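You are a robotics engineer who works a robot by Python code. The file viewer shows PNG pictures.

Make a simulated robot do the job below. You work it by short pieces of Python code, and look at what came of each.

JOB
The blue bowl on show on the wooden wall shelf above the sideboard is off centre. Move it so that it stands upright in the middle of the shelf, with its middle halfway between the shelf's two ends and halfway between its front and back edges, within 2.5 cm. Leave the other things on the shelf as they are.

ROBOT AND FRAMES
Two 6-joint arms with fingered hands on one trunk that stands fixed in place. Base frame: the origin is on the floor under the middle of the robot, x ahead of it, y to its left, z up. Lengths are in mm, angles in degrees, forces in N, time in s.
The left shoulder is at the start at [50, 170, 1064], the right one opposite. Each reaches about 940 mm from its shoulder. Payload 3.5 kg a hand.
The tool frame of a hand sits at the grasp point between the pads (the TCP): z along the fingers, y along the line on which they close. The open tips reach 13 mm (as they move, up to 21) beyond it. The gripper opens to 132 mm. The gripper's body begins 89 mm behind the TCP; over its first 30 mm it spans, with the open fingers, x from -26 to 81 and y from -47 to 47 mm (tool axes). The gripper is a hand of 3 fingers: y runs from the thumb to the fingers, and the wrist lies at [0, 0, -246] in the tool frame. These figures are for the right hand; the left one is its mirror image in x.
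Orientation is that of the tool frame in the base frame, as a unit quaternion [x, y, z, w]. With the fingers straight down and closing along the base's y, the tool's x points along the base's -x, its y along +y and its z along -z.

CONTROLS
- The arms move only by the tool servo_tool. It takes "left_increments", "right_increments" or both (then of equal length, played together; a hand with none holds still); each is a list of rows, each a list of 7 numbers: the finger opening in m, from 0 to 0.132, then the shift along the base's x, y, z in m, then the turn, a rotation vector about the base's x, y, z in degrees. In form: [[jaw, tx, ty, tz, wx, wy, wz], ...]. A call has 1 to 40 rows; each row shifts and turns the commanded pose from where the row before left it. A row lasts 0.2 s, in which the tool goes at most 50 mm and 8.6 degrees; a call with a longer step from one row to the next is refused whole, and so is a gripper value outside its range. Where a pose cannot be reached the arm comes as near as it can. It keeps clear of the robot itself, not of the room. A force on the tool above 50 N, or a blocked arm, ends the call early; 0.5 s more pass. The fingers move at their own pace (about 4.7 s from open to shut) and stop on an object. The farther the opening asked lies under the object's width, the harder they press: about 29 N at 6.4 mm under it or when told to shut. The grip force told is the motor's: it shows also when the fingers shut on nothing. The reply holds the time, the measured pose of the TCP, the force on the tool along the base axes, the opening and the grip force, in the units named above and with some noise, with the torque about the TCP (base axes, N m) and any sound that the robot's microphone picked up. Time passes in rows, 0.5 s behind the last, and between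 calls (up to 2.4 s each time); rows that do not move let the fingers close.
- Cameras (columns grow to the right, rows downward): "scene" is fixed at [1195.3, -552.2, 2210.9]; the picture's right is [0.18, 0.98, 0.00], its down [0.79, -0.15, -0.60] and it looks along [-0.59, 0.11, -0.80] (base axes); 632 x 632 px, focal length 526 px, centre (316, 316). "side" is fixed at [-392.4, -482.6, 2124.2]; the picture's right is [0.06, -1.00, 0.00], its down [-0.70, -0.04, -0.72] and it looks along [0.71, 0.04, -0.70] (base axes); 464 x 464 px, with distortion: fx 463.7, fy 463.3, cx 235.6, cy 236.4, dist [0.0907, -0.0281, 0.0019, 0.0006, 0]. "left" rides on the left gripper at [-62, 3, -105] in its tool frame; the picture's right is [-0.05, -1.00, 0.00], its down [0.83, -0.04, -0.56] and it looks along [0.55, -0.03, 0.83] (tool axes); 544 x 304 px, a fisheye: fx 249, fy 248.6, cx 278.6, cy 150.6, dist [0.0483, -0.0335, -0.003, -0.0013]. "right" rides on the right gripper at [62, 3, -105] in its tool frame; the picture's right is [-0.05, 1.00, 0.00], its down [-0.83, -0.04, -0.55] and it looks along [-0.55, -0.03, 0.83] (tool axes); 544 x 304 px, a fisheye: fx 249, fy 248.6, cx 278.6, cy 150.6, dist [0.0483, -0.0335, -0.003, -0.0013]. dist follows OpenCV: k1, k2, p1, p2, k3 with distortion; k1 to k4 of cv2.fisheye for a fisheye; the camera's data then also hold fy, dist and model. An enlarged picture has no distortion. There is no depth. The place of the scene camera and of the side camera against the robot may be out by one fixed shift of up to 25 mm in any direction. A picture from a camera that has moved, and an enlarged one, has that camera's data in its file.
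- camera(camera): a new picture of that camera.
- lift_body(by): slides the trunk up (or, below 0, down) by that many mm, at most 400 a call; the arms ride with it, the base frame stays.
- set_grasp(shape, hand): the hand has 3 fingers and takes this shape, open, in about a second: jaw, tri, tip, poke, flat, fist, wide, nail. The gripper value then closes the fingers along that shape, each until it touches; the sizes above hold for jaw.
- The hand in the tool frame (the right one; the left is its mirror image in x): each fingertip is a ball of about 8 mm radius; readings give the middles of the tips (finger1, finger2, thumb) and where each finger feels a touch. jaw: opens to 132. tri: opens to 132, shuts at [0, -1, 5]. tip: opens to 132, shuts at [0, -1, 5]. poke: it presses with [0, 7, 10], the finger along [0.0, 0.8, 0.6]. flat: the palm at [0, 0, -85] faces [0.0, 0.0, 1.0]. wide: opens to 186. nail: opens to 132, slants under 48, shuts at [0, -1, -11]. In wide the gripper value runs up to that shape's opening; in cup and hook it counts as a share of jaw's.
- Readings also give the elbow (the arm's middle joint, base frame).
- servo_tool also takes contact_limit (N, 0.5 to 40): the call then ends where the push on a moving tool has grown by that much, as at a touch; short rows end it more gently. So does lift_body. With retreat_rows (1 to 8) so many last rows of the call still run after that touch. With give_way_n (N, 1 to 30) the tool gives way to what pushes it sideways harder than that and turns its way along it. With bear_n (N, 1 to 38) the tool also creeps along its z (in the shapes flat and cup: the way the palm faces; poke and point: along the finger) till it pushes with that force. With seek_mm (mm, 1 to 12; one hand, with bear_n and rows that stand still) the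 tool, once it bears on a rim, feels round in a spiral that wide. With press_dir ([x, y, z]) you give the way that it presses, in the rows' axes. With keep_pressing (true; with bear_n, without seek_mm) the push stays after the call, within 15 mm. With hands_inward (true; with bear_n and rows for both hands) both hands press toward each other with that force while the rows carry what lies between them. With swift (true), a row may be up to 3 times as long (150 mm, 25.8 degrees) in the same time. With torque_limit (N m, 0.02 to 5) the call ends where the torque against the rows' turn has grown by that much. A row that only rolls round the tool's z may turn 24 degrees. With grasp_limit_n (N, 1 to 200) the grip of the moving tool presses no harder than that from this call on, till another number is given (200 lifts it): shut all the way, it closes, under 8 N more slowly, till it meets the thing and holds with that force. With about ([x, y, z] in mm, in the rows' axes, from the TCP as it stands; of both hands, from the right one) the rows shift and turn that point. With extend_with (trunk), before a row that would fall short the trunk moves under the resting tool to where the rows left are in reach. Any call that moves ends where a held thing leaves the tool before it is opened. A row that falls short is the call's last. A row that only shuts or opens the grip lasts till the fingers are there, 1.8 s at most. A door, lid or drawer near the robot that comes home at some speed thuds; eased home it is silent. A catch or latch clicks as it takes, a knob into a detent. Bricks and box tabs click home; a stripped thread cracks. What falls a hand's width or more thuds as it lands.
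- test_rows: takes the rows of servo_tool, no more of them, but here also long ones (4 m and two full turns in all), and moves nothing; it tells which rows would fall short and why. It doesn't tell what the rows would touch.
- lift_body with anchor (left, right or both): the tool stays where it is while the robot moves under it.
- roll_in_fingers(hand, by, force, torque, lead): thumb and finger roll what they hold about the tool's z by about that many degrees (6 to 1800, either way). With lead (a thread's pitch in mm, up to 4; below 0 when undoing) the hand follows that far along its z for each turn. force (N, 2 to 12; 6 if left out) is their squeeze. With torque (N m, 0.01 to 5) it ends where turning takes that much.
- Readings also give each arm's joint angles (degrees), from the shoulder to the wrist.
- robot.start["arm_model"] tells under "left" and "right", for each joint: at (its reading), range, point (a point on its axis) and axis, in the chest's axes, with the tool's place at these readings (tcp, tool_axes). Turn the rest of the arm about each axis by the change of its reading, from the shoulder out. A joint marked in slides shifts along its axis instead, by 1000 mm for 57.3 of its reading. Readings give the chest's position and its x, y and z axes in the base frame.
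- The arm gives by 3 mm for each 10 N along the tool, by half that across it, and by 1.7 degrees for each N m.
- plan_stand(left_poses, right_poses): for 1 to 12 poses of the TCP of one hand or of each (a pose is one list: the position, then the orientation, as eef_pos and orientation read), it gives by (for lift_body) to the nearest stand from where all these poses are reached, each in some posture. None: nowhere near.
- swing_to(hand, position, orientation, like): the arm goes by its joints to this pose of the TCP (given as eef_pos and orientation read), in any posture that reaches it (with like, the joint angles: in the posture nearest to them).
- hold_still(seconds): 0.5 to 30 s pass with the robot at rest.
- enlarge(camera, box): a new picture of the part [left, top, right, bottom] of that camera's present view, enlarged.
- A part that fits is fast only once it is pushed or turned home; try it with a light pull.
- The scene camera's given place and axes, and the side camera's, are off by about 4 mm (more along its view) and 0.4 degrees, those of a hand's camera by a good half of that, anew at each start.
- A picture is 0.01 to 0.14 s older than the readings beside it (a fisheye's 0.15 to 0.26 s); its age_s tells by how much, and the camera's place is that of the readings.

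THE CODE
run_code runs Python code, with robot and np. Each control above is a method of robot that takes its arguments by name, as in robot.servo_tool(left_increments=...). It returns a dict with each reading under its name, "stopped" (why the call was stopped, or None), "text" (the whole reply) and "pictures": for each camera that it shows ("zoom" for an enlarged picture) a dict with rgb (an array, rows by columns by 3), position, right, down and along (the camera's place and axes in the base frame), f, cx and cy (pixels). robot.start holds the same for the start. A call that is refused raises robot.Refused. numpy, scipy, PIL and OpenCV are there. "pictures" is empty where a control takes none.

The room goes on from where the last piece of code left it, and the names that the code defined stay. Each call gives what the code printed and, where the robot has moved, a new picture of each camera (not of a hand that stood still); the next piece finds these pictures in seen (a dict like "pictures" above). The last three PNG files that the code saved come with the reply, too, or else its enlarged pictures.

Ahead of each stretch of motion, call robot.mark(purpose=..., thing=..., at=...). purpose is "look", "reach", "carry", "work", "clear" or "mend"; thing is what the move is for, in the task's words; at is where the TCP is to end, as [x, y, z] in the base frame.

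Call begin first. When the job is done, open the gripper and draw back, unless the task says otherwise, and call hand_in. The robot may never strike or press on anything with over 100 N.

Request:
begin()

```text
The code runs in /workdir/runs/start0.
clock: 0.0
left_eef_pos: [683.0, 170.3, 1106.7]
left_orientation: [0.0, 1.0, 0.0, 0.0]
left_ft_force: [0.1, -0.1, 0.2]
left_ft_torque: [0.01, -0.01, 0.0]
left_finger_gap: 131.9
left_grip_force: 0.1
left_shape: jaw
left_fingertips: [[-12.0, 74.5, 5.0], [11.4, 73.3, 5.4], [-0.1, -74.8, 4.2]]
left_joint angles: [0.0, 114.6, 0.0, 15.8, 0.0, -114.6, 90.0]
left_elbow: [590.5, 170.7, 1311.9]
right_eef_pos: [683.1, -168.7, 1078.6]
right_orientation: [0.0, 1.0, 0.0, 0.0]
right_ft_force: [-0.3, 0.1, 0.1]
right_ft_torque: [0.0, 0.01, 0.03]
right_finger_gap: 132.0
right_grip_force: 0.1
right_shape: jaw
right_fingertips: [[12.1, 74.5, 5.3], [-12.6, 74.1, 4.6], [-0.6, -75.2, 4.4]]
right_joint angles: [0.0, 112.6, 0.0, 15.2, 0.0, -112.6, -90.0]
right_elbow: [590.4, -170.3, 1289.3]
trunk travel left (down, up): [-549.0, 161.0]
chest position: [0.9, -0.4, 1063.6]
chest axes: [[1.0, 0.0, -0.0004], [0.0, 1.0, 0.0], [0.0004, 0.0, 1.0]]
at 0 s; pictures: scene, right, left, side
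```

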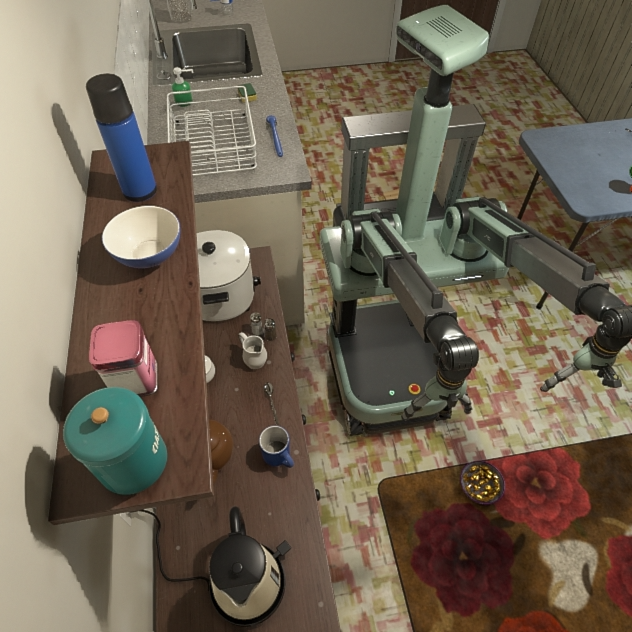

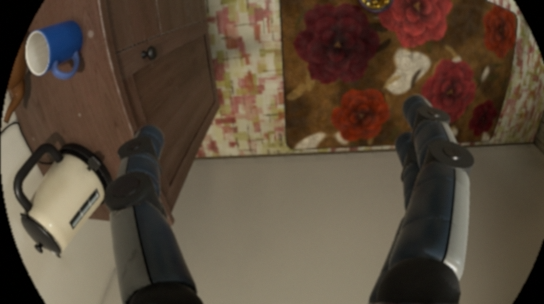

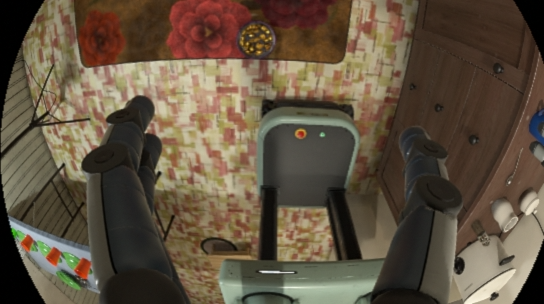

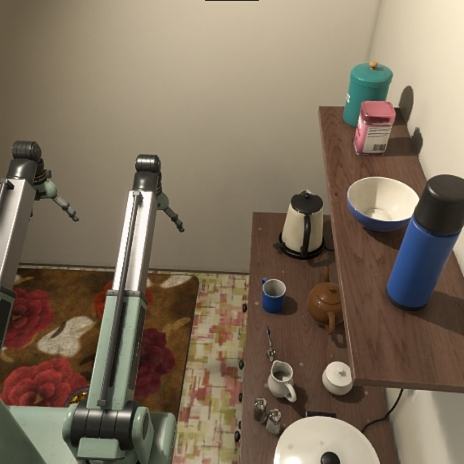

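```python
import json
from PIL import Image
s=robot.start
print(s.keys())
for k,p in s['pictures'].items():
    print(k,{a:(b if a!='rgb' else b.shape) for a,b in p.items()})
print(json.dumps(s['arm_model'],default=lambda x:np.array(x).tolist()))
for k in ['scene','side']:
    im=Image.fromarray(s['pictures'][k]['rgb']); im.resize((im.width*2,im.height*2),Image.LANCZOS).save(k+'.png')
```

```text
dict_keys(['stopped', 'text', 'clock', 'left_eef_pos', 'left_orientation', 'left_ft_force', 'left_ft_torque', 'left_finger_gap', 'left_grip_force', 'left_shape', 'left_fingertips', 'left_joint angles', 'left_elbow', 'right_eef_pos', 'right_orientation', 'right_ft_force', 'right_ft_torque', 'right_finger_gap', 'right_grip_force', 'right_shape', 'right_fingertips', 'right_joint angles', 'right_elbow', 'trunk travel left (down, up)', 'chest position', 'chest axes', 'pictures', 'arm_model'])
scene {'position': array([1195.3, -552.2, 2210.9]), 'right': array([0.1826, 0.9832, 0.    ]), 'down': array([ 0.7896, -0.1466, -0.5958]), 'along': array([-0.5858,  0.1088, -0.8031]), 'f': 525.7, 'cx': 316.0, 'cy': 316.0, 'age_s': 0.116, 'rgb': (632, 632, 3)}
right {'position': array([ 619.6, -167.7, 1185.4]), 'right': array([ 0.0539,  0.9985, -0.0013]), 'down': array([ 0.8297, -0.0441,  0.5565]), 'along': array([ 0.5556, -0.031 , -0.8309]), 'f': 249.0, 'cx': 278.6, 'cy': 150.6, 'fy': 248.6, 'dist': array([ 0.0483, -0.0335, -0.003 , -0.0013]), 'model': 'fisheye', 'age_s': 0.212, 'rgb': (304, 544, 3)}
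left {'position': array([ 744.2,  174.2, 1210.1]), 'right': array([ 0.0515, -0.9986, -0.0013]), 'down': array([-0.8303, -0.0434,  0.5556]), 'along': array([-0.5549, -0.0275, -0.8314]), 'f': 249.0, 'cx': 278.6, 'cy': 150.6, 'fy': 248.6, 'dist': array([ 0.0483, -0.0335, -0.003 , -0.0013]), 'model': 'fisheye', 'age_s': 0.224, 'rgb': (304, 544, 3)}
side {'position': array([-392.4, -482.6, 2124.2]), 'right': array([ 0.0594, -0.9982,  0.    ]), 'down': array([-0.6968, -0.0415, -0.716 ]), 'along': array([ 0.7148,  0.0426, -0.6981]), 'f': 463.7, 'cx': 235.6, 'cy': 236.4, 'fy': 463.3, 'dist': array([ 0.0907, -0.0281,  0.0019,  0.0006,  0.    ]), 'model': 'radial', 'age_s': 0.115, 'rgb': (464, 464, 3)}
{"left": {"at": [0.0, 114.59, 0.01, 15.78, 0.0, -114.58, 90.0], "range": [[-107.0, 107.0], [38.0, 138.0], [0.0, 0.0], [0.0, 16.0], [-164.0, 164.0], [-115.0, 115.0], [-172.0, 172.0]], "point": [[49.6, 170.0, -129.3], [49.6, 170.0, 0.7], [322.3, 170.0, 125.7], [591.0, 170.0, 248.7], [591.0, 170.0, 248.7], [681.9, 170.0, 290.3], [681.9, 170.0, 225.3]], "axis": [[-0.0004, 0.0, 1.0], [0.0, -1.0, 0.0], [0.0, 0.0, 0.0], [0.9092, 0.0, 0.4164], [-0.9092, 0.0, -0.4164], [0.0001, -1.0, 0.0], [-0.0005, 0.0, 1.0]], "slides": [false, false, false, true, false, false, false], "tcp": [682.0, 170.0, 44.0], "tool_axes": [[-1.0, 0.0, -0.0005], [0.0, 1.0, 0.0], [0.0005, 0.0, -1.0]]}, "right": {"at": [0.0, 112.58, 0.0, 15.16, 0.0, -112.58, -90.0], "range": [[-107.0, 107.0], [38.0, 138.0], [0.0, 0.0], [0.0, 16.0], [-164.0, 164.0], [-115.0, 115.0], [-172.0, 172.0]], "point": [[49.6, -170.0, -129.3], [49.6, -170.0, 0.7], [326.5, -170.0, 116.0], [589.2, -170.0, 225.4], [589.2, -170.0, 225.4], [681.5, -170.0, 263.8], [681.5, -170.0, 198.8]], "axis": [[0.0004, 0.0, -1.0], [0.0, -1.0, 0.0], [0.0, 0.0, 0.0], [0.9232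, 0.0, 0.3844], [0.9232, 0.0, 0.3844], [-0.0001, -1.0, 0.0], [0.0004, 0.0, -1.0]], "slides": [false, false, false, true, false, false, false], "tcp": [681.6, -170.0, 17.5], "tool_axes": [[-1.0, 0.0001, -0.0004], [0.0001, 1.0, 0.0], [0.0004, 0.0, -1.0]]}}
at 0 s; pictures: scene.png, side.png
```

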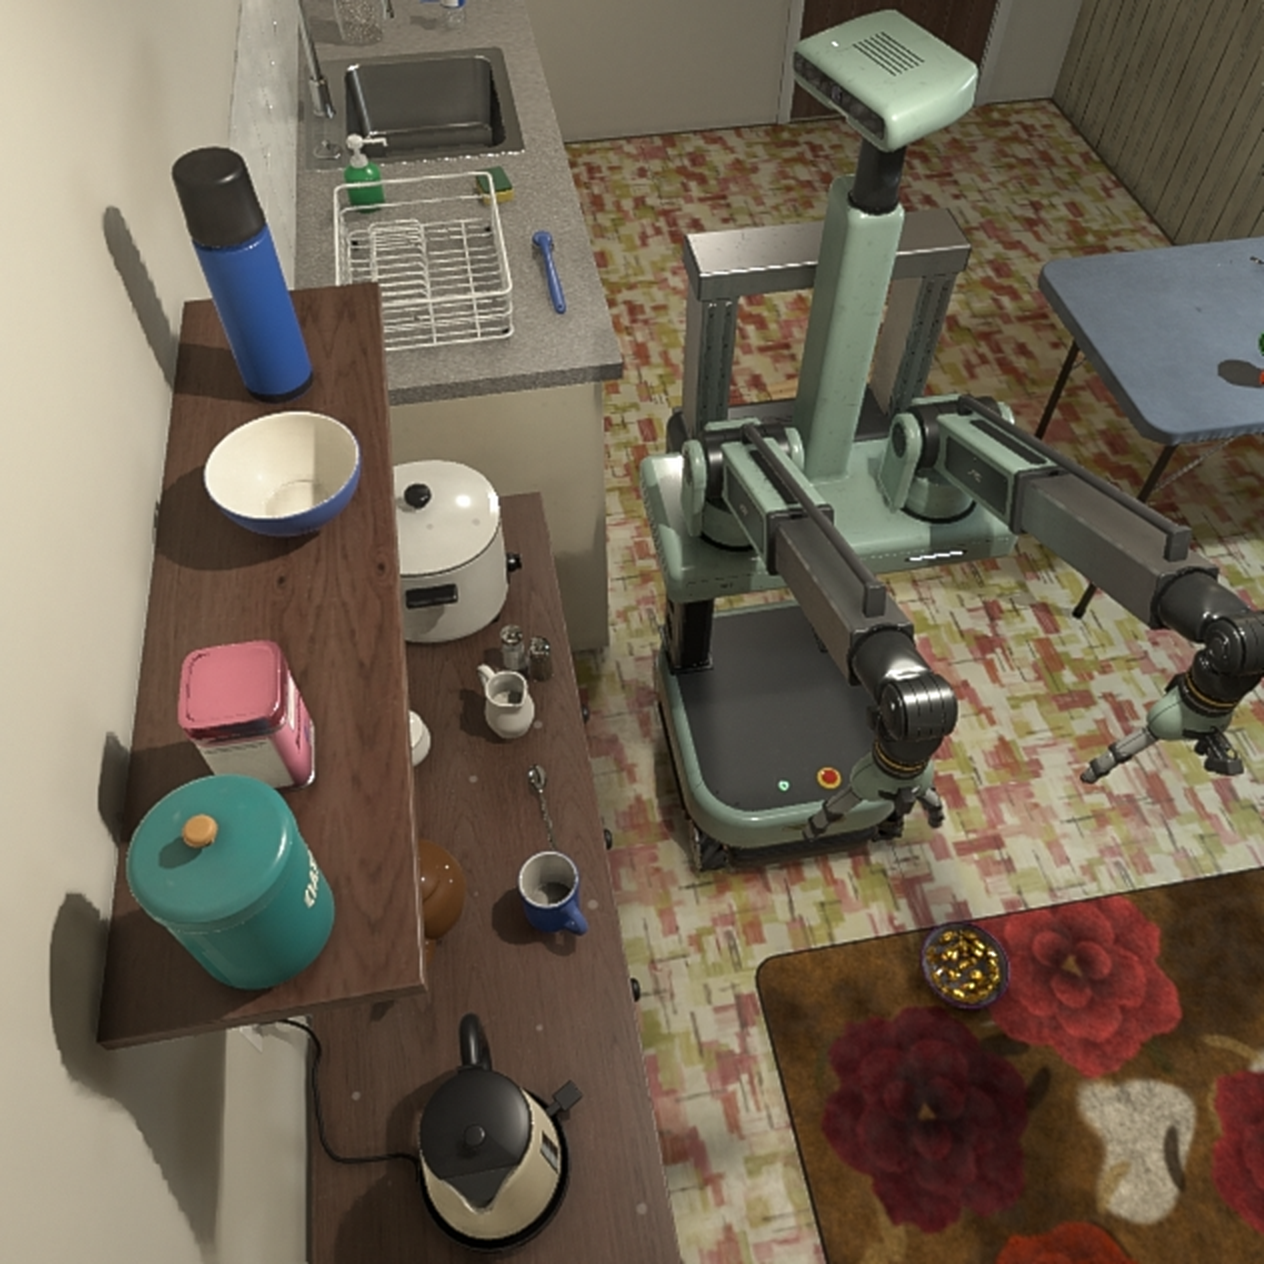

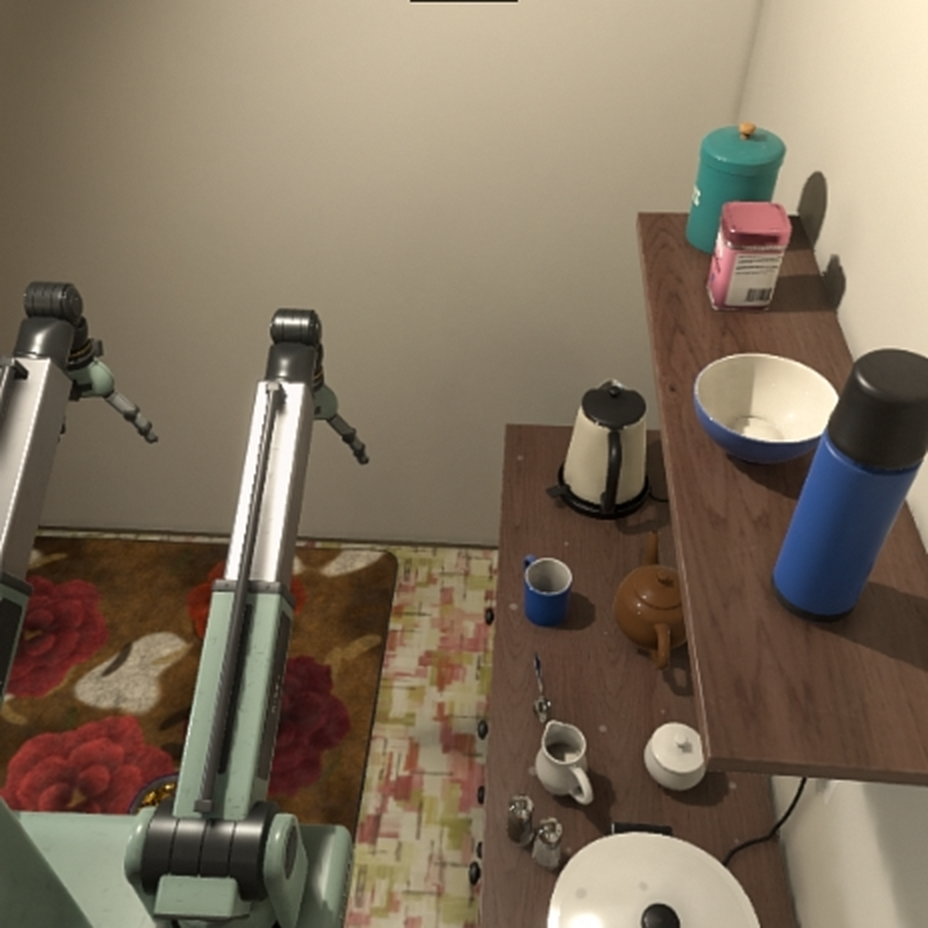

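```python
Z={}
def zoom(name,cam,box,save=True):
    r=robot.enlarge(camera=cam,box=box); p=r['pictures']['zoom']; Z[name]=p
    print(name,{a:(b if a!='rgb' else b.shape) for a,b in p.items()})
    if save: Image.fromarray(p['rgb']).save(name+'.png')
    return p
zoom('sc_far','scene',[80,125,220,275])
zoom('sc_near','scene',[40,370,230,560])
zoom('sd_bowl','side',[330,150,440,260])
```

```text
sc_far {'position': array([1195.3, -552.2, 2210.9]), 'right': array([0.1826, 0.9832, 0.    ]), 'down': array([ 0.7896, -0.1466, -0.5958]), 'along': array([-0.5858,  0.1088, -0.8031]), 'f': 2214.8, 'cx': 1015.4, 'cy': 804.7, 'age_s': 0.116, 'rgb': (632, 632, 3)}
sc_near {'position': array([1195.3, -552.2, 2210.9]), 'right': array([0.1826, 0.9832, 0.    ]), 'down': array([ 0.7896, -0.1466, -0.5958]), 'along': array([-0.5858,  0.1088, -0.8031]), 'f': 1748.6, 'cx': 918.1, 'cy': -179.6, 'age_s': 0.116, 'rgb': (632, 632, 3)}
sd_bowl {'position': array([-392.4, -482.6, 2124.2]), 'right': array([ 0.0594, -0.9982,  0.    ]), 'down': array([-0.6968, -0.0415, -0.716 ]), 'along': array([ 0.7148,  0.0426, -0.6981]), 'f': 1965.6, 'cx': -393.0, 'cy': 364.4, 'age_s': 0.115, 'rgb': (464, 464, 3)}
at 0 s; pictures: sc_far.png, sc_near.png, sd_bowl.png
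```

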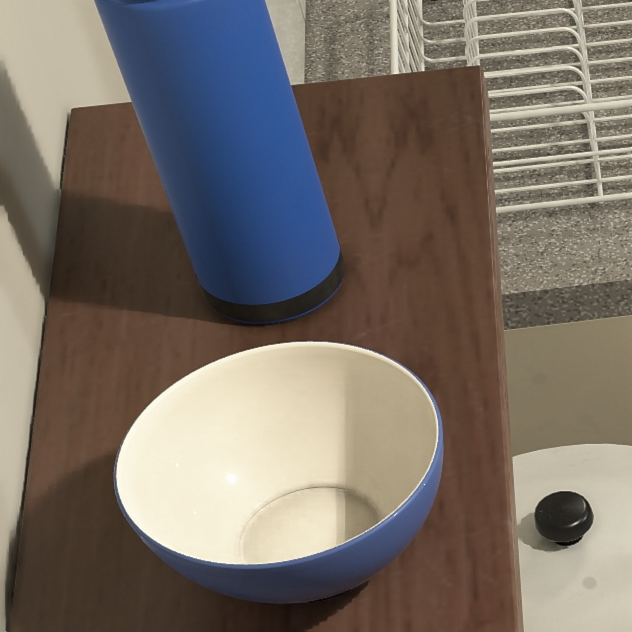

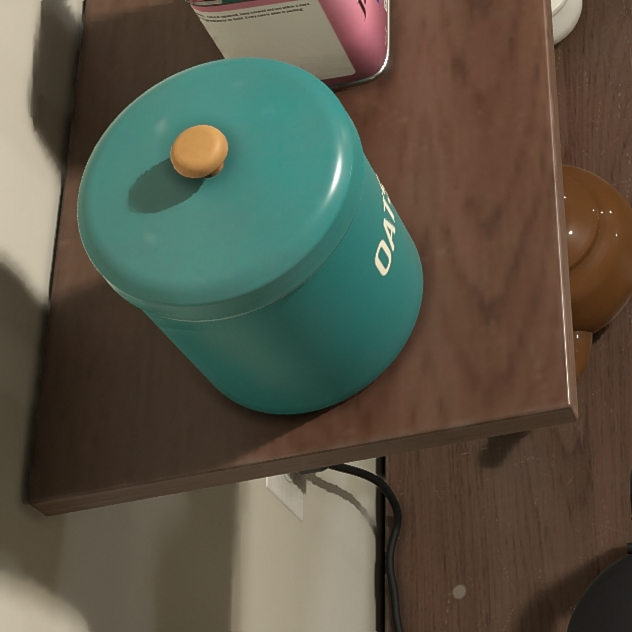

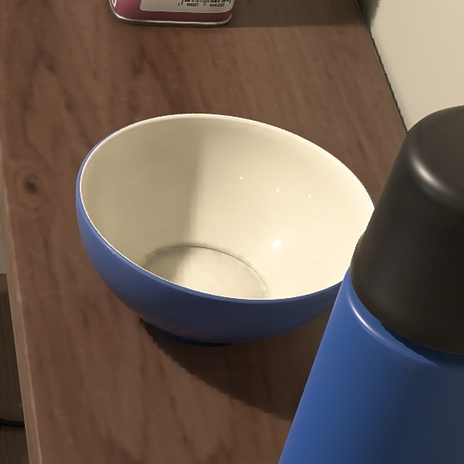

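```python
zoom('sd_far','side',[305,50,425,170])
zoom('sd_near','side',[335,275,464,404])
zoom('sd_all','side',[164,90,464,410])
```

```text
sd_far {'position': array([-392.4, -482.6, 2124.2]), 'right': array([ 0.0594, -0.9982,  0.    ]), 'down': array([-0.6968, -0.0415, -0.716 ]), 'along': array([ 0.7148,  0.0426, -0.6981]), 'f': 1814.4, 'cx': -266.7, 'cy': 720.6, 'age_s': 0.115, 'rgb': (464, 464, 3)}
sd_near {'position': array([-392.4, -482.6, 2124.2]), 'right': array([ 0.0594, -0.9982,  0.    ]), 'down': array([-0.6968, -0.0415, -0.716 ]), 'along': array([ 0.7148,  0.0426, -0.6981]), 'f': 1690.2, 'cx': -353.8, 'cy': -137.1, 'age_s': 0.115, 'rgb': (464, 464, 3)}
sd_all {'position': array([-392.4, -482.6, 2124.2]), 'right': array([ 0.0594, -0.9982,  0.    ]), 'down': array([-0.6968, -0.0415, -0.716 ]), 'along': array([ 0.7148,  0.0426, -0.6981]), 'f': 680.2, 'cx': 123.1, 'cy': 213.1, 'age_s': 0.115, 'rgb': (464, 464, 3)}
at 0 s; pictures: sd_far.png, sd_near.png, sd_all.png
```

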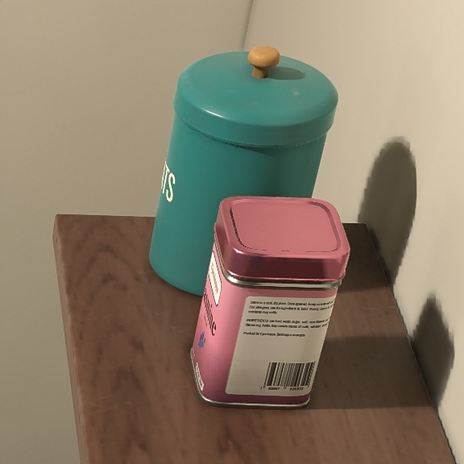

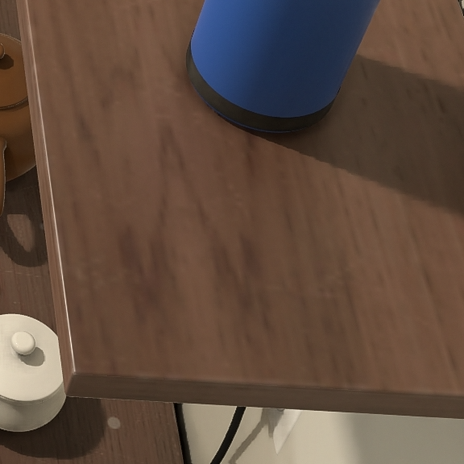

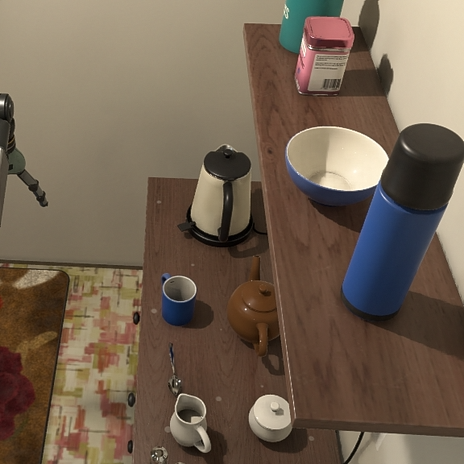

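```python
import cv2
from scipy.optimize import least_squares
np.set_printoptions(precision=1,suppress=True)
def ray(p,uv):
    u,v=uv
    if 'dist' in p:
        K=np.array([[p['f'],0,p['cx']],[0,p['fy'],p['cy']],[0,0,1]])
        pt=np.array([[[u,v]]],float)
        x,y=(cv2.fisheye.undistortPoints(pt,K,np.array(p['dist'])) if p['model']=='fisheye' else cv2.undistortPoints(pt,K,np.array(p['dist'])))[0,0]
    else: x,y=(u-p['cx'])/p['f'],(v-p['cy'])/p['f']
    d=x*p['right']+y*p['down']+p['along']
    return np.array(p['position'],float),d/np.linalg.norm(d)
def proj(p,P):
    P=np.atleast_2d(P)-p['position']
    c=np.stack([P@p['right'],P@p['down'],P@p['along']],1)
    if 'dist' in p:
        K=np.array([[p['f'],0,p['cx']],[0,p['fy'],p['cy']],[0,0,1]])
        if p['model']=='fisheye': return cv2.fisheye.projectPoints(c[None],np.zeros(3),np.zeros(3),K,np.array(p['dist']))[0][0]
        return cv2.projectPoints(c,np.zeros(3),np.zeros(3),K,np.array(p['dist']))[0][:,0]
    return c[:,:2]/c[:,2:]*p['f']+[p['cx'],p['cy']]
def tri(*obs):
    A=np.zeros((3,3));b=np.zeros(3);rs=[ray(*o) for o in obs]
    for o,d in rs:
        M=np.eye(3)-np.outer(d,d);A+=M;b+=M@o
    X=np.linalg.solve(A,b)
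    return X,[round(float(np.linalg.norm(np.cross(X-o,d))),1) for o,d in rs]
def onz(p,uv,z):
    o,d=ray(p,uv);return o+d*(z-o[2])/d[2]
print('front -x',tri((Z['sc_far'],(480,66)),(Z['sd_near'],(74,373))))
print('front +x',tri((Z['sc_near'],(571,405)),(Z['sd_far'],(56,214))))
print('back +x',tri((Z['sc_near'],(29,502)),(Z['sd_far'],(367,223))))
print('knob',tri((Z['sc_near'],(199,150)),(Z['sd_far'],(264,55))))
print('knot',tri((s['pictures']['scene'],(190.7,283.5)),(Z['sd_bowl'],(31,185))))
```

```text
front -x (array([  13.1, -657.2, 1410.8]), [0.9, 0.9])
front +x (array([ 912.1, -658.4, 1417.9]), [0.9, 0.9])
back +x (array([ 911.1, -896.3, 1418.1]), [0.8, 0.8])
knob (array([ 842.3, -775.1, 1579.9]), [0.1, 0.1])
knot (array([ 492.5, -672.2, 1416.6]), [0.7, 0.7])
at 0 s; pictures: none, as the robot has not moved
```

```python
def rim_pts(p,seed):
    im=p['rgb'].astype(int)
    m=((im[...,0]>135)&(im[...,1]>125)&(im[...,0]>im[...,2])).astype(np.uint8)
    m=cv2.morphologyEx(m,cv2.MORPH_CLOSE,np.ones((5,5),np.uint8))
    n,l=cv2.connectedComponents(m)
    mm=(l==l[seed[1],seed[0]]).astype(np.uint8)
    c=max(cv2.findContours(mm,cv2.RETR_EXTERNAL,cv2.CHAIN_APPROX_NONE)[0],key=len)[:,0].astype(float)
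    return c+0.5
c1=rim_pts(Z['sc_far'],(250,430)); c2=rim_pts(Z['sd_bowl'],(250,170)); c2=c2[c2[:,0]<340]
def fitrim(obs,x0):
    def res(x):
        return np.concatenate([[np.linalg.norm(onz(p,q,x[2])[:2]-x[:2])-x[3] for q in c[::5]] for p,c in obs])
    r=least_squares(res,x0,loss='soft_l1');return r.x,np.std(r.fun)
print(fitrim([(Z['sc_far'],c1),(Z['sd_bowl'],c2)],[380,-770,1490,75]))
for z in (1411,1415,1418):
    print(z,[onz(Z['sc_far'],q,z) for q in [(480,66),(71,109)]],[onz(Z['sc_near'],q,z) for q in [(571,405),(29,502)]])
    print('  ',onz(Z['sd_near'],(74,373),z),onz(Z['sd_far'],(56,214),z),onz(Z['sd_far'],(367,223),z))
print('flask base', [onz(Z['sc_far'],q,1414) for q in [(205,295),(260,324),(343,272)]],[onz(Z['sd_near'],q,1414) for q in [(187,65),(270,134),(330,110)]])
print('tin base', [onz(Z['sd_far'],q,1417) for q in [(200,405),(308,408),(190,360)]])
sc=s['pictures']['scene'];sd=s['pictures']['side']
print('flask top',tri((sc,(104,85)),(sd,(447,188))))
print('tin top',tri((sc,(115,343)),(Z['sd_far'],(283,224))))
print('bowl bottom inner far',[onz(Z['sc_far'],(325,487),z) for z in (1420,1425,1430)],[onz(Z['sd_bowl'],(190,245),z) for z in (1420,1425,1430)])
print('foot',[onz(Z['sd_bowl'],q,1415) for q in [(150,325),(190,342),(225,345)]])
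zoom('sc_hand','scene',[390,325,500,435]); zoom('sd_hand','side',[120,145,220,245]); zoom('sc_lh','scene',[530,300,632,402])
```

```text
(array([ 400.3, -752. , 1484.2,   73.2]), np.float64(0.6225372014052307))
1411 [array([  13. , -658.1, 1411. ]), array([  11.3, -895.6, 1411. ])] [array([ 909.5, -660.2, 1411. ]), array([ 908.8, -898.5, 1411. ])]
   [  12.9 -656.2 1411. ] [ 924.6 -659.2 1411. ] [ 924.8 -901.4 1411. ]
1415 [array([  18.9, -657.5, 1415. ]), array([  17.3, -893.8, 1415. ])] [array([ 911. , -659.7, 1415. ]), array([ 910.2, -896.8, 1415. ])]
   [  10.6 -655.3 1415. ] [ 917.2 -658.2 1415. ] [ 917.4 -899.1 1415. ]
1418 [array([  23.4, -657.1, 1418. ]), array([  21.7, -892.5, 1418. ])] [array([ 912. , -659.3, 1418. ]), array([ 911.3, -895.5, 1418. ])]
   [   8.9 -654.5 1418. ] [ 911.6 -657.5 1418. ] [ 911.9 -897.3 1418. ]
flask base [array([ 197. , -812.1, 1414. ]), array([ 226.1, -782.5, 1414. ]), array([ 191.4, -738.7, 1414. ])] [array([ 197.1, -737.9, 1414. ]), array([ 153.6, -773. , 1414. ]), array([ 171.1, -807.5, 1414. ])]
tin base [array([ 657.2, -737.8, 1417. ]), array([ 658. , -810.4, 1417. ]), array([ 712.3, -737.6, 1417. ])]
flask top (array([ 196. , -773. , 1672.9]), [1.0, 1.0])
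tin top (array([ 695.2, -775.4, 1532.9]), [0.2, 0.2])
bowl bottom inner far [array([ 362.1, -746.9, 1420. ]), array([ 367.4, -745.7, 1425. ]), array([ 372.7, -744.4, 1430. ])] [array([ 441. , -752.6, 1420. ]), array([ 435.1, -750.6, 1425. ]), array([ 429.2, -748.7, 1430. ])]
foot [array([ 380.5, -723.6, 1415. ]), array([ 368.6, -742.7, 1415. ]), array([ 367.4, -760.6, 1415. ])]
sc_hand {'position': array([1195.3, -552.2, 2210.9]), 'right': array([0.2, 1. , 0. ]), 'down': array([ 0.8, -0.1, -0.6]), 'along': array([-0.6,  0.1, -0.8]), 'f': 3020.2, 'cx': -425.2, 'cy': -51.7, 'age_s': 0.116, 'rgb': (632, 632, 3)}
sd_hand {'position': array([-392.4, -482.6, 2124.2]), 'right': array([ 0.1, -1. ,  0. ]), 'down': array([-0.7, -0. , -0.7]), 'along': array([ 0.7,  0. , -0.7]), 'f': 2154.5, 'cx': 535.3, 'cy': 423.8, 'age_s': 0.115, 'rgb': (464, 464, 3)}
sc_lh {'position': array([1195.3, -552.2, 2210.9]), 'right': array([0.2, 1. , 0. ]), 'down': array([ 0.8, -0.1, -0.6]), 'along': array([-0.6,  0.1, -0.8]), 'f': 3257.1, 'cx': -1326.0, 'cy': 99.1, 'age_s': 0.116, 'rgb': (632, 632, 3)}
at 0 s; pictures: sc_hand.png, sd_hand.png, sc_lh.png
```

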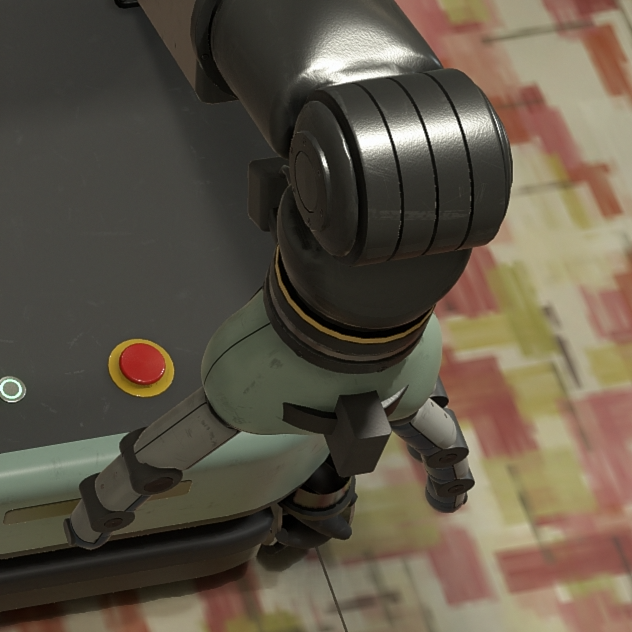

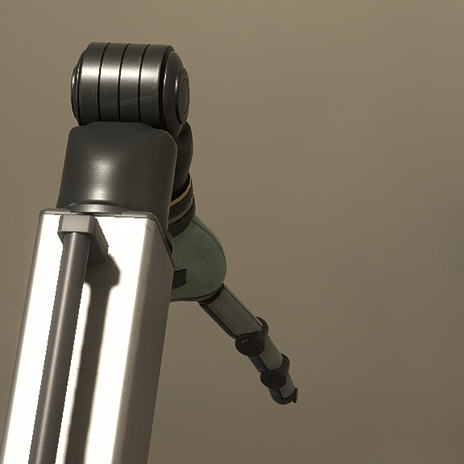

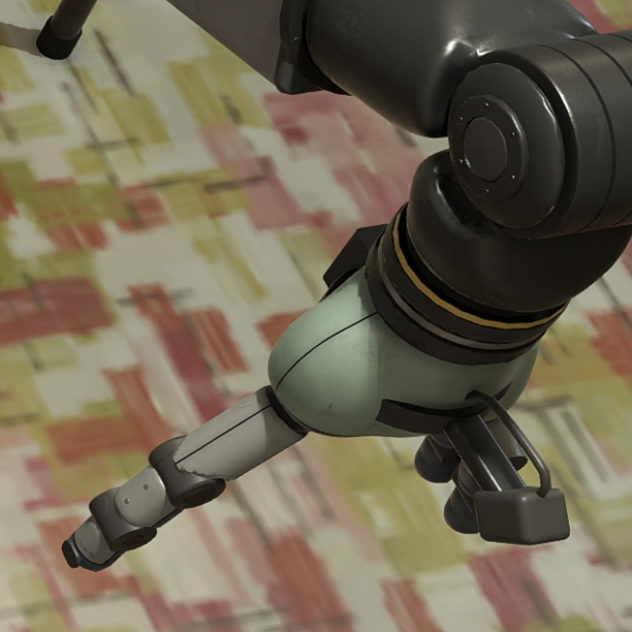

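```python
from scipy.spatial.transform import Rotation as Rot
zoom('sd_lh','side',[0,135,100,235],save=False)
def tips(r,h):
    R=Rot.from_quat(r[h+'_orientation']);return R.apply(np.array(r[h+'_fingertips']))+r[h+'_eef_pos']
def over(p,P,name,rad=8,sc_=1):
    im=np.ascontiguousarray(p['rgb'].copy())
    if sc_!=1: im=cv2.resize(im,None,fx=sc_,fy=sc_,interpolation=cv2.INTER_CUBIC)
    for X in np.atleast_2d(P):
        q=proj(p,X)[0]*sc_; rr=rad*p['f']/((X-p['position'])@p['along'])*sc_
        cv2.circle(im,(int(q[0]),int(q[1])),max(1,int(rr)),(255,0,0),1)
    Image.fromarray(im).save(name+'.png')
T=np.vstack([tips(s,'right'),tips(s,'left'),np.array(s['right_eef_pos'])+[0,0,246],np.array(s['left_eef_pos'])+[0,0,246]]);print(T)
print(tri((Z['sc_hand'],(89,528)),(Z['sd_hand'],(283,392))))
over(Z['sc_hand'],T,'o1');over(Z['sd_hand'],T,'o2');over(Z['sd_lh'],T,'o3')
print(proj(Z['sc_lh'],T))
```

```text
sd_lh {'position': array([-392.4, -482.6, 2124.2]), 'right': array([ 0.1, -1. ,  0. ]), 'down': array([-0.7, -0. , -0.7]), 'along': array([ 0.7,  0. , -0.7]), 'f': 2170.2, 'cx': 1086.7, 'cy': 470.7, 'age_s': 0.115, 'rgb': (464, 464, 3)}
[[ 671.   -94.2 1073.3]
 [ 695.7  -94.6 1074. ]
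 [ 683.7 -243.9 1074.2]
 [ 695.   244.8 1101.7]
 [ 671.6  243.6 1101.3]
 [ 683.1   95.5 1102.5]
 [ 683.1 -168.7 1324.6]
 [ 683.   170.3 1352.7]]
(array([ 697.8, -242.8, 1079.5]), [3.4, 3.4])
[[-417.1  603.2]
 [-395.5  658.9]
 [-777.9  695.3]
 [ 448.6  481. ]
 [ 415.5  431.1]
 [  77.7  515.1]
 [-449.5  307.5]
 [ 555.2  101.8]]
at 0 s; pictures: o1.png, o2.png, o3.png
```

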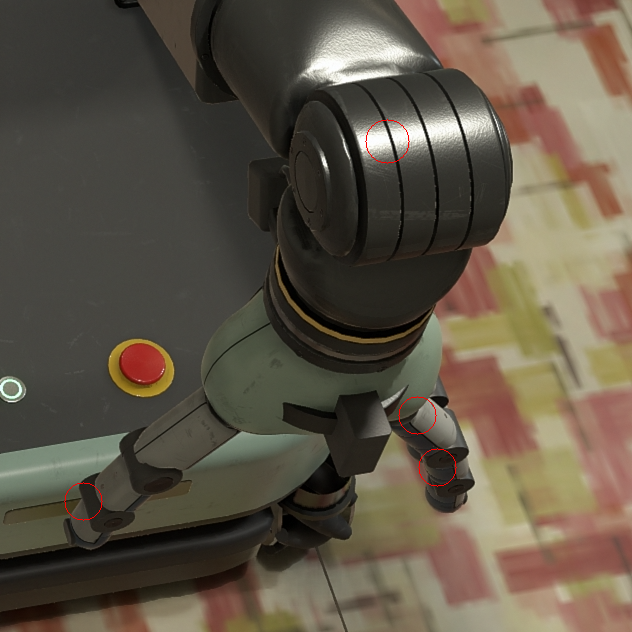

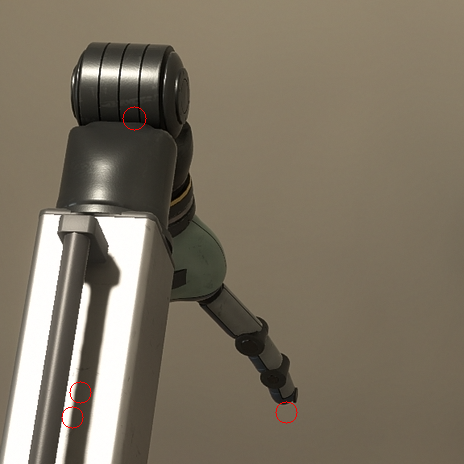

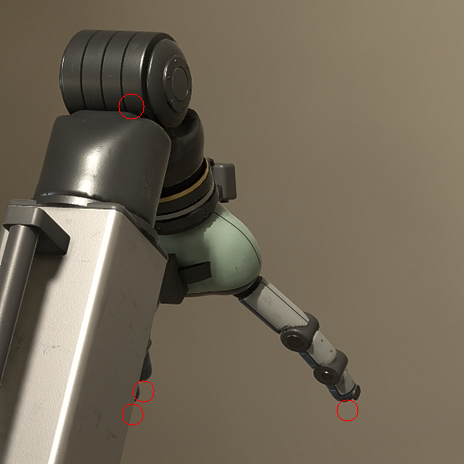

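```python
a,_=tri((Z['sc_hand'],(89,528)),(Z['sd_hand'],(283,392))); b,e=tri((Z['sc_lh'],(89,550)),(Z['sd_lh'],(346,390)))
print(a-T[2],b-T[5],e)
w,e=tri((Z['sc_hand'],(400,166)),(Z['sd_hand'],(130,91)));print(w-T[6],e)
# profile: largest circle at every height that stays in the bowl's silhouette
def sil(p,seed):
    im=p['rgb'].astype(int)
    m=(((im[...,0]>135)&(im[...,1]>125))|(im[...,2]>im[...,0]+4)).astype(np.uint8)
    m=cv2.morphologyEx(m,cv2.MORPH_CLOSE,np.ones((5,5),np.uint8))
    n,l=cv2.connectedComponents(m); mm=(l==l[seed[1],seed[0]]).astype(np.uint8)
    c=max(cv2.findContours(mm,cv2.RETR_EXTERNAL,cv2.CHAIN_APPROX_NONE)[0],key=len)
    o=np.zeros_like(mm);cv2.drawContours(o,[c],-1,1,-1);return o
m1=sil(Z['sc_far'],(250,430)); m2=sil(Z['sd_bowl'],(250,170))
for z in range(1480,1412,-5):
    out=[]
    for p,m,th in ((Z['sc_far'],m1,np.linspace(-1.5,1.9,60)),(Z['sd_bowl'],m2,np.linspace(1.2,3.3,60))):
        for r in np.arange(80,10,-0.5):
            q=proj(p,np.c_[400.3+r*np.cos(th),-752+r*np.sin(th),np.full_like(th,z)]).astype(int)
            q=np.clip(q,0,m.shape[0]-1)
            if m[q[:,1],q[:,0]].all(): break
        out.append(r)
    print(z,np.array(out))
def ori(az,tilt):
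    az,t=np.radians([az,tilt]); f=np.array([np.cos(az),np.sin(az),0]);u=np.array([0,0,1.])
    z=f*np.cos(t)-u*np.sin(t); y=f*np.sin(t)+u*np.cos(t)
    return Rot.from_matrix(np.c_[np.cross(y,z),y,z])
def arm(P,R,sz=1224.6):
    w=np.array(P)-246*R.as_matrix()[:,2]-[50,-170,sz]; d=np.linalg.norm(w)
    return np.array([np.degrees(np.arctan2(w[1],w[0])),np.degrees(np.arcsin(w[2]/d)),d,np.degrees(np.arccos(w@R.as_matrix()[:,2]/d))])
az=-58;f=np.array([np.cos(np.radians(az)),np.sin(np.radians(az)),0])
for t in (52,55,58,61):
    R=ori(az,t)
    ps=[np.array([386,-754,1510])-72*f,np.array([386,-754,1458])-69*f,np.array([449,-779,1473])-69*f,np.array([449,-779,1458])-69*f,np.array([449,-779,1505])-90*f]
    print(t,[arm(p,R) for p in ps])
    print(robot.plan_stand(right_poses=[list(p)+list(R.as_quat()) for p in ps])['text'])
```

```text
[14.1  1.1  5.3] [15.4  1.   2.8] [4.2, 4.2]
[14.6  1.   8.7] [3.6, 3.6]
1480 [74. 75.]
1475 [73. 74.]
1470 [72. 73.]
1465 [70.5 71. ]
1460 [68.5 69.5]
1455 [66. 67.]
1450 [62. 62.]
1445 [57. 57.]
1440 [52. 52.]
1435 [47.  46.5]
1430 [42. 41.]
1425 [37.  35.5]
1420 [32.  29.5]
1415 [27. 24.]
52 [array([-61.1,  46.8, 657.8,  98.8]), array([-61.1,  43.3, 623.1,  95.3]), array([-56.2,  41.1, 673.3,  93.1]), array([-56.2,  40.1, 663.5,  92.1]), array([-56.2,  44.3, 679.6,  96.3])]
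by: None
55 [array([-61.1,  46.6, 670.4, 101.6]), array([-61. ,  43.2, 635.9,  98.2]), array([-56.3,  41. , 686.1,  96. ]), array([-56.3,  40. , 676.4,  95. ]), array([-56.2,  44.1, 692.3,  99.1])]
by: None
58 [array([-61. ,  46.3, 683. , 104.4]), array([-61. ,  43. , 648.5, 101. ]), array([-56.3,  40.8, 698.9,  98.8]), array([-56.3,  39.9, 689.2,  97.9]), array([-56.2,  43.9, 705. , 101.9])]
by: None
61 [array([-60.9,  46. , 695.4, 107.1]), array([-60.9,  42.7, 661.1, 103.8]), array([-56.3,  40.7, 711.6, 101.7]), array([-56.3,  39.7, 701.9, 100.7]), array([-56.3,  43.7, 717.5, 104.7])]
by: None
at 0 s; pictures: scene, side
```

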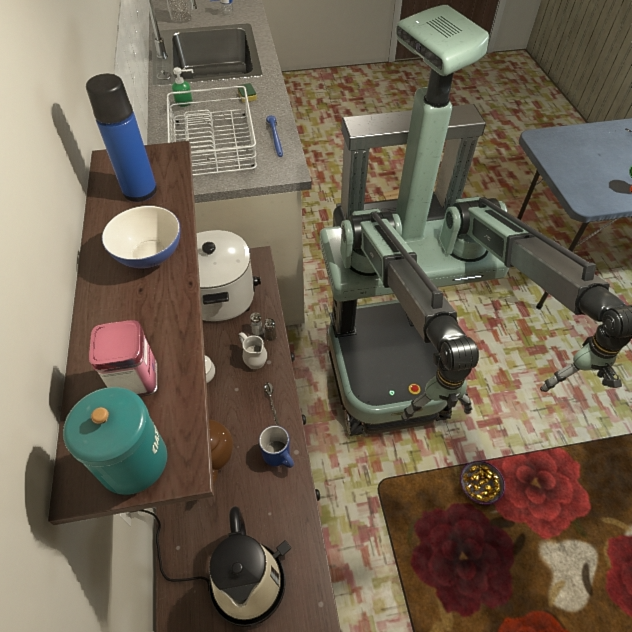

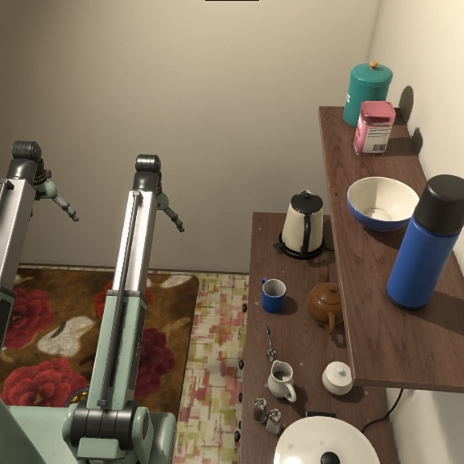

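```python
for t in (20,30,40,45,50,55):
    R=ori(az,t)
    ps=[np.array([386,-754,1505])-72*f,np.array([386,-754,1458])-69*f,np.array([449,-779,1473])-69*f,np.array([449,-779,1458])-69*f,np.array([449,-779,1505])-90*f]
    print(t,[(robot.plan_stand(right_poses=[list(p)+list(R.as_quat())])['text'],arm(p,R)[1:3]) for p in ps])
R0=Rot.from_quat(s['right_orientation']);P0=np.array(s['right_eef_pos'])
R=ori(az,55)
for p in ps:
    p=p-[0,0,161]
    print(robot.test_rows(right_increments=[[0.05,*((p-P0)/1000),*(R*R0.inv()).as_rotvec(degrees=True)]])['text'])
```

```text
20 [('by: None', array([ 44.5, 520.1])), ('by: 100.0', array([ 40.3, 490.6])), ('by: 100.0', array([ 37.8, 542. ])), ('by: 100.0', array([ 36.6, 532.9])), ('by: 100.0', array([ 41.8, 546.4]))]
30 [('by: None', array([ 46. , 560.4])), ('by: 100.0', array([ 42.3, 529.8])), ('by: 100.0', array([ 39.8, 580.5])), ('by: 100.0', array([ 38.6, 571. ])), ('by: 100.0', array([ 43.5, 586.1]))]
40 [('by: None', array([ 46.7, 602.8])), ('by: 100.0', array([ 43.2, 571.7])), ('by: None', array([ 40.8, 622. ])), ('by: 100.0', array([ 39.8, 612.3])), ('by: None', array([ 44.3, 628.1]))]
45 [('by: None', array([ 46.7, 624.2])), ('by: 100.0', array([ 43.4, 593.1])), ('by: None', array([ 41. , 643.3])), ('by: None', array([ 40. , 633.5])), ('by: None', array([ 44.4, 649.6]))]
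50 [('by: None', array([ 46.6, 645.6])), ('by: 100.0', array([ 43.4, 614.5])), ('by: None', array([ 41.1, 664.7])), ('by: None', array([ 40.1, 655. ])), ('by: None', array([ 44.3, 671. ]))]
55 [('by: None', array([ 46.3, 666.8])), ('by: None', array([ 43.2, 635.9])), ('by: None', array([ 41. , 686.1])), ('by: None', array([ 40. , 676.4])), ('by: None', array([ 44.1, 692.3]))]
every row is in reach
right fingertips at the last pose, as now bent (base frame): [[391.0, -742.0, 1384.0], [370.0, -754.0, 1384.0], [315.0, -644.0, 1299.0]]
every row is in reach
right fingertips at the last pose, as now bent (base frame): [[392.0, -744.0, 1337.0], [372.0, -757.0, 1337.0], [317.0, -647.0, 1252.0]]
every row is in reach
right fingertips at the last pose, as now bent (base frame): [[455.0, -769.0, 1352.0], [435.0, -782.0, 1352.0], [380.0, -672.0, 1267.0]]
every row is in reach
right fingertips at the last pose, as now bent (base frame): [[455.0, -769.0, 1337.0], [435.0, -782.0, 1337.0], [380.0, -672.0, 1252.0]]
every row is in reach
right fingertips at the last pose, as now bent (base frame): [[444.0, -752.0, 1384.0], [424.0, -764.0, 1384.0], [369.0, -654.0, 1299.0]]
at 0 s; pictures: scene, side
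```

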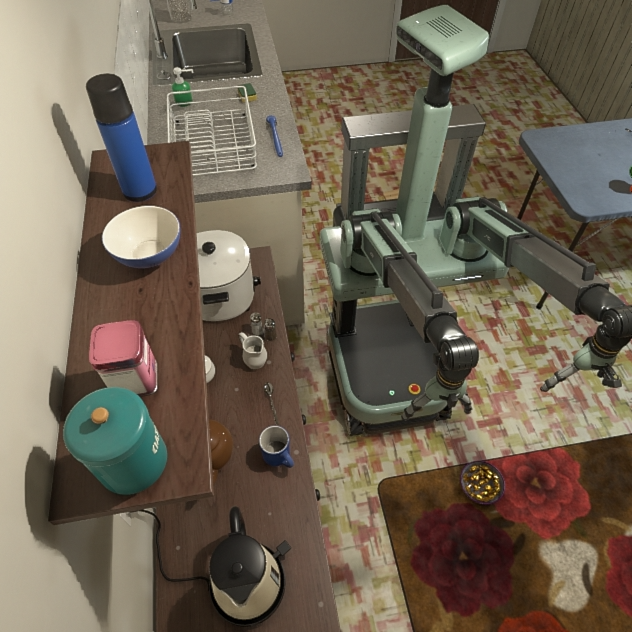

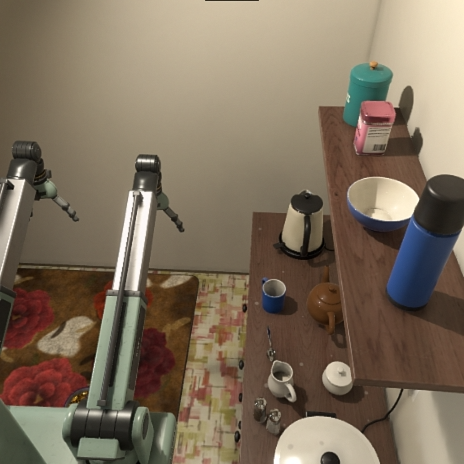

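```python
SH=np.array([14.5,1.0,5.0])
B=np.array([400.3,-752,1484.2])-SH
G=np.array([463.5,-777,1484.2])-SH
M=s['arm_model']['right']
def fk(q,chest):
    R=Rot.identity();t=np.zeros(3)
    for i in range(7):
        ax=np.array(M['axis'][i]);d=q[i]-M['at'][i]
        if not ax.any():continue
        if M['slides'][i]: t=t+R.apply(ax*d*1000/57.3)
        else:
            Ri=Rot.from_rotvec(ax*d,degrees=True);p=np.array(M['point'][i]); t=t+R.apply(p-Ri.apply(p));R=R*Ri
    return R.apply(M['tcp'])+t+chest, R*Rot.from_matrix(np.array(M['tool_axes']).T)
def ik(P,R,chest,q0=(58,133,0,14,0,-98,-140)):
    def res(q):
        p,r=fk(q,chest);return np.r_[p-P,(r*R.inv()).as_rotvec(degrees=True)*4,q[2]]
    return least_squares(res,np.array(q0,float)).x
def grasp(C,phi,slope,beta,depth=23,rad=67):
    phi,sl,be=np.radians([phi,slope,beta]);o=np.array([np.cos(phi),np.sin(phi),0]);u=np.array([0,0,1.]);t=np.cross(o,u)
    y=o*np.cos(sl)-u*np.sin(sl); z0=-u*np.cos(sl)-o*np.sin(sl); z=z0*np.cos(be)+t*np.sin(be)
    return C+o*rad-u*depth-5*z, Rot.from_matrix(np.c_[np.cross(y,z),y,z]), z0
ch=np.array([0.9,-0.4,1223.6])
for phi in (70,77,85):
  for beta in (35,40):
    Pg,Rg,z0=grasp(B,phi,18,beta);Pt=Pg+G-B;zz=Rg.as_matrix()[:,2]
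    print(phi,beta,Pg)
    for nm,p in (('pre',Pg-35*zz-30*z0),('g',Pg),('over',Pt+[0,0,15]),('t',Pt),('out',Pt-65*zz)): print('   ',nm,p,ik(p,Rg,ch))
```

```text
70 35 [ 406.5 -687.9 1460.1]
    pre [ 393.8 -664.  1515.9] [  59.   137.    -0.    13.8    9.6  -99.  -130. ]
    g [ 406.5 -687.9 1460.1] [  59.2  131.8   -0.    12.7    9.6  -94.  -131. ]
    over [ 469.7 -712.9 1475.1] [  54.7  129.7    0.    15.7    6.8  -91.4 -127.9]
    t [ 469.7 -712.9 1460.1] [  54.7  128.7   -0.    15.1    6.8  -90.4 -128.1]
    out [ 440.2 -684.7 1510.7] [  55.6  134.1    0.    15.3    7.4  -95.8 -128.1]
70 40 [ 406.1 -687.8 1459.8]
    pre [ 391.  -663.6 1513.9] [  61.1  136.9   -0.    12.7   14.2  -95.5 -131. ]
    g [ 406.1 -687.8 1459.8] [  60.9  131.6   -0.    11.7   14.   -90.3 -132.2]
    over [ 469.3 -712.8 1474.8] [  56.2  129.5    0.    14.7   10.9  -87.4 -129.1]
    t [ 469.3 -712.8 1459.8] [  56.2  128.5    0.    14.1   10.9  -86.5 -129.3]
    out [ 435.3 -684.1 1507.2] [  57.7  134.     0.    14.1   11.8  -92.1 -129.3]
77 35 [ 398.4 -685.8 1460.1]
    pre [ 382.9 -663.7 1515.9] [  62.5  136.9    0.    13.9   16.  -100.6 -137. ]
    g [ 398.4 -685.8 1460.1] [  62.   131.8    0.    12.7   15.6  -95.5 -138.2]
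    over [ 461.6 -710.8 1475.1] [  57.3  129.7   -0.    15.6   12.7  -92.7 -135.2]
    t [ 461.6 -710.8 1460.1] [  57.3  128.8   -0.    15.1   12.7  -91.7 -135.4]
    out [ 428.9 -686.4 1510.7] [  58.9  134.    -0.    15.3   13.8  -97.2 -135.4]
77 40 [ 398.  -685.8 1459.8]
    pre [ 380.  -663.7 1513.9] [  64.8  136.6   -0.    12.9   21.2  -97.4 -138.1]
    g [ 398.  -685.8 1459.8] [  64.   131.4    0.    11.9   20.5  -92.3 -139.4]
    over [ 461.2 -710.8 1474.8] [  58.9  129.4   -0.    14.7   17.3  -89.2 -136.4]
    t [ 461.2 -710.8 1459.8] [  58.9  128.4    0.    14.2   17.3  -88.3 -136.7]
    out [ 424.  -686.4 1507.2] [  61.2  133.7    0.    14.3   18.8  -93.8 -136.7]
85 35 [ 388.9 -684.7 1460.1]
    pre [ 370.5 -664.9 1515.9] [  66.2  136.5    0.    14.1   23.  -102.8 -145. ]
    g [ 388.9 -684.7 1460.1] [  65.2  131.4    0.    13.    22.   -97.9 -146.2]
    over [ 452.1 -709.7 1475.1] [  60.2  129.6    0.    15.8   19.1  -94.8 -143.3]
    t [ 452.1 -709.7 1460.1] [  60.2  128.6    0.    15.2   19.1  -93.9 -143.6]
    out [ 416.4 -690.1 1510.7] [  62.6  133.6    0.    15.6   20.7  -99.3 -143.6]
85 40 [ 388.5 -684.8 1459.8]
    pre [ 367.7 -665.3 1513.9] [  68.7  135.9   -0.    13.3   28.6 -100.3 -145.9]
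    g [ 388.5 -684.8 1459.8] [  67.2  130.8   -0.    12.3   27.4  -95.3 -147.4]
    over [ 451.7 -709.8 1474.8] [  62.   129.1   -0.    15.    24.2  -91.9 -144.5]
    t [ 451.7 -709.8 1459.8] [  62.   128.1   -0.    14.5   24.2  -91.  -144.9]
    out [ 411.5 -690.8 1507.2] [  65.1  133.1   -0.    14.7   26.2  -96.5 -144.9]
at 0 s; pictures: none, as the robot has not moved
```

```python
Pg,Rg,z0=grasp(B,72,18,38);zz=Rg.as_matrix()[:,2]
Ppre=Pg-35*zz-30*z0
sm=lambda x:(lambda x:x*x*(3-2*x))(np.clip(x,0,1))
def torows(P,R,path):
    rows=[]
    for p,r,j in path:
        rows.append([float(j),*map(float,(p-P)/1000),*map(float,(r*R.inv()).as_rotvec(degrees=True))]);P,R=p,r
    return rows
def arc(r,Pgoal,n=26):
    c=np.array(r['chest position']);P=np.array(r['right_eef_pos']);R=Rot.from_quat(r['right_orientation'])
    q0=ik(P,R,c,r['right_joint angles']);q1=ik(Pgoal,Rg,c);path=[]
    for k in range(1,n+1):
        u=k/n;w=np.full(7,sm(u));w[1]=w[5]=sm(u/0.75)
        p,rr=fk(q0+(q1-q0)*w,c);path.append((p,rr,0.046))
    return torows(P,R,path),path
rows,path=arc(s,Ppre-[0,0,160])
for (p,_,_),r_ in zip(path,rows):print(p+[0,0,160],round(np.linalg.norm(r_[1:4])*1000),round(np.linalg.norm(r_[4:]),1))
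print(robot.test_rows(right_increments=rows)['text'])
```

```text
[ 683.4 -171.4 1240.6] 3 0.3
[ 684.2 -179.2 1246.4] 10 0.9
[ 685.1 -191.7 1255.5] 16 1.4
[ 685.7 -208.5 1267.7] 21 1.9
[ 685.4 -229.2 1282.5] 25 2.2
[ 683.7 -253.2 1299.5] 30 2.6
[ 680.2 -280.1 1318.4] 33 2.8
[ 674.4 -309.1 1338.7] 36 3.1
[ 665.9 -339.7 1360. ] 38 3.2
[ 654.6 -371.  1381.7] 40 3.3
[ 640.5 -402.4 1403.5] 41 3.3
[ 623.8 -433.3 1424.8] 41 3.3
[ 604.7 -463.1 1445.1] 41 3.2
[ 583.7 -491.2 1463.8] 40 3.1
[ 561.5 -517.4 1480.4] 38 2.9
[ 538.6 -541.5 1494.6] 36 2.7
[ 515.7 -563.6 1505.7] 34 2.3
[ 493.4 -583.5 1513.3] 31 2.0
[ 472.3 -601.6 1517. ] 28 1.5
[ 453.  -617.9 1516.8] 25 1.2
[ 435.4 -631.8 1516.2] 22 1.0
[ 419.8 -643.2 1515.7] 19 0.9
[ 407.  -652.  1515.3] 16 0.7
[ 397.2 -658.4 1515. ] 12 0.5
[ 391.1 -662.3 1514.8] 7 0.3
[ 389.  -663.6 1514.7] 3 0.1
every row is in reach
right fingertips at the last pose, as now bent (base frame): [[403.0, -599.0, 1323.0], [422.0, -601.0, 1337.0], [368.0, -734.0, 1377.0]]
at 0 s; pictures: scene, side
```

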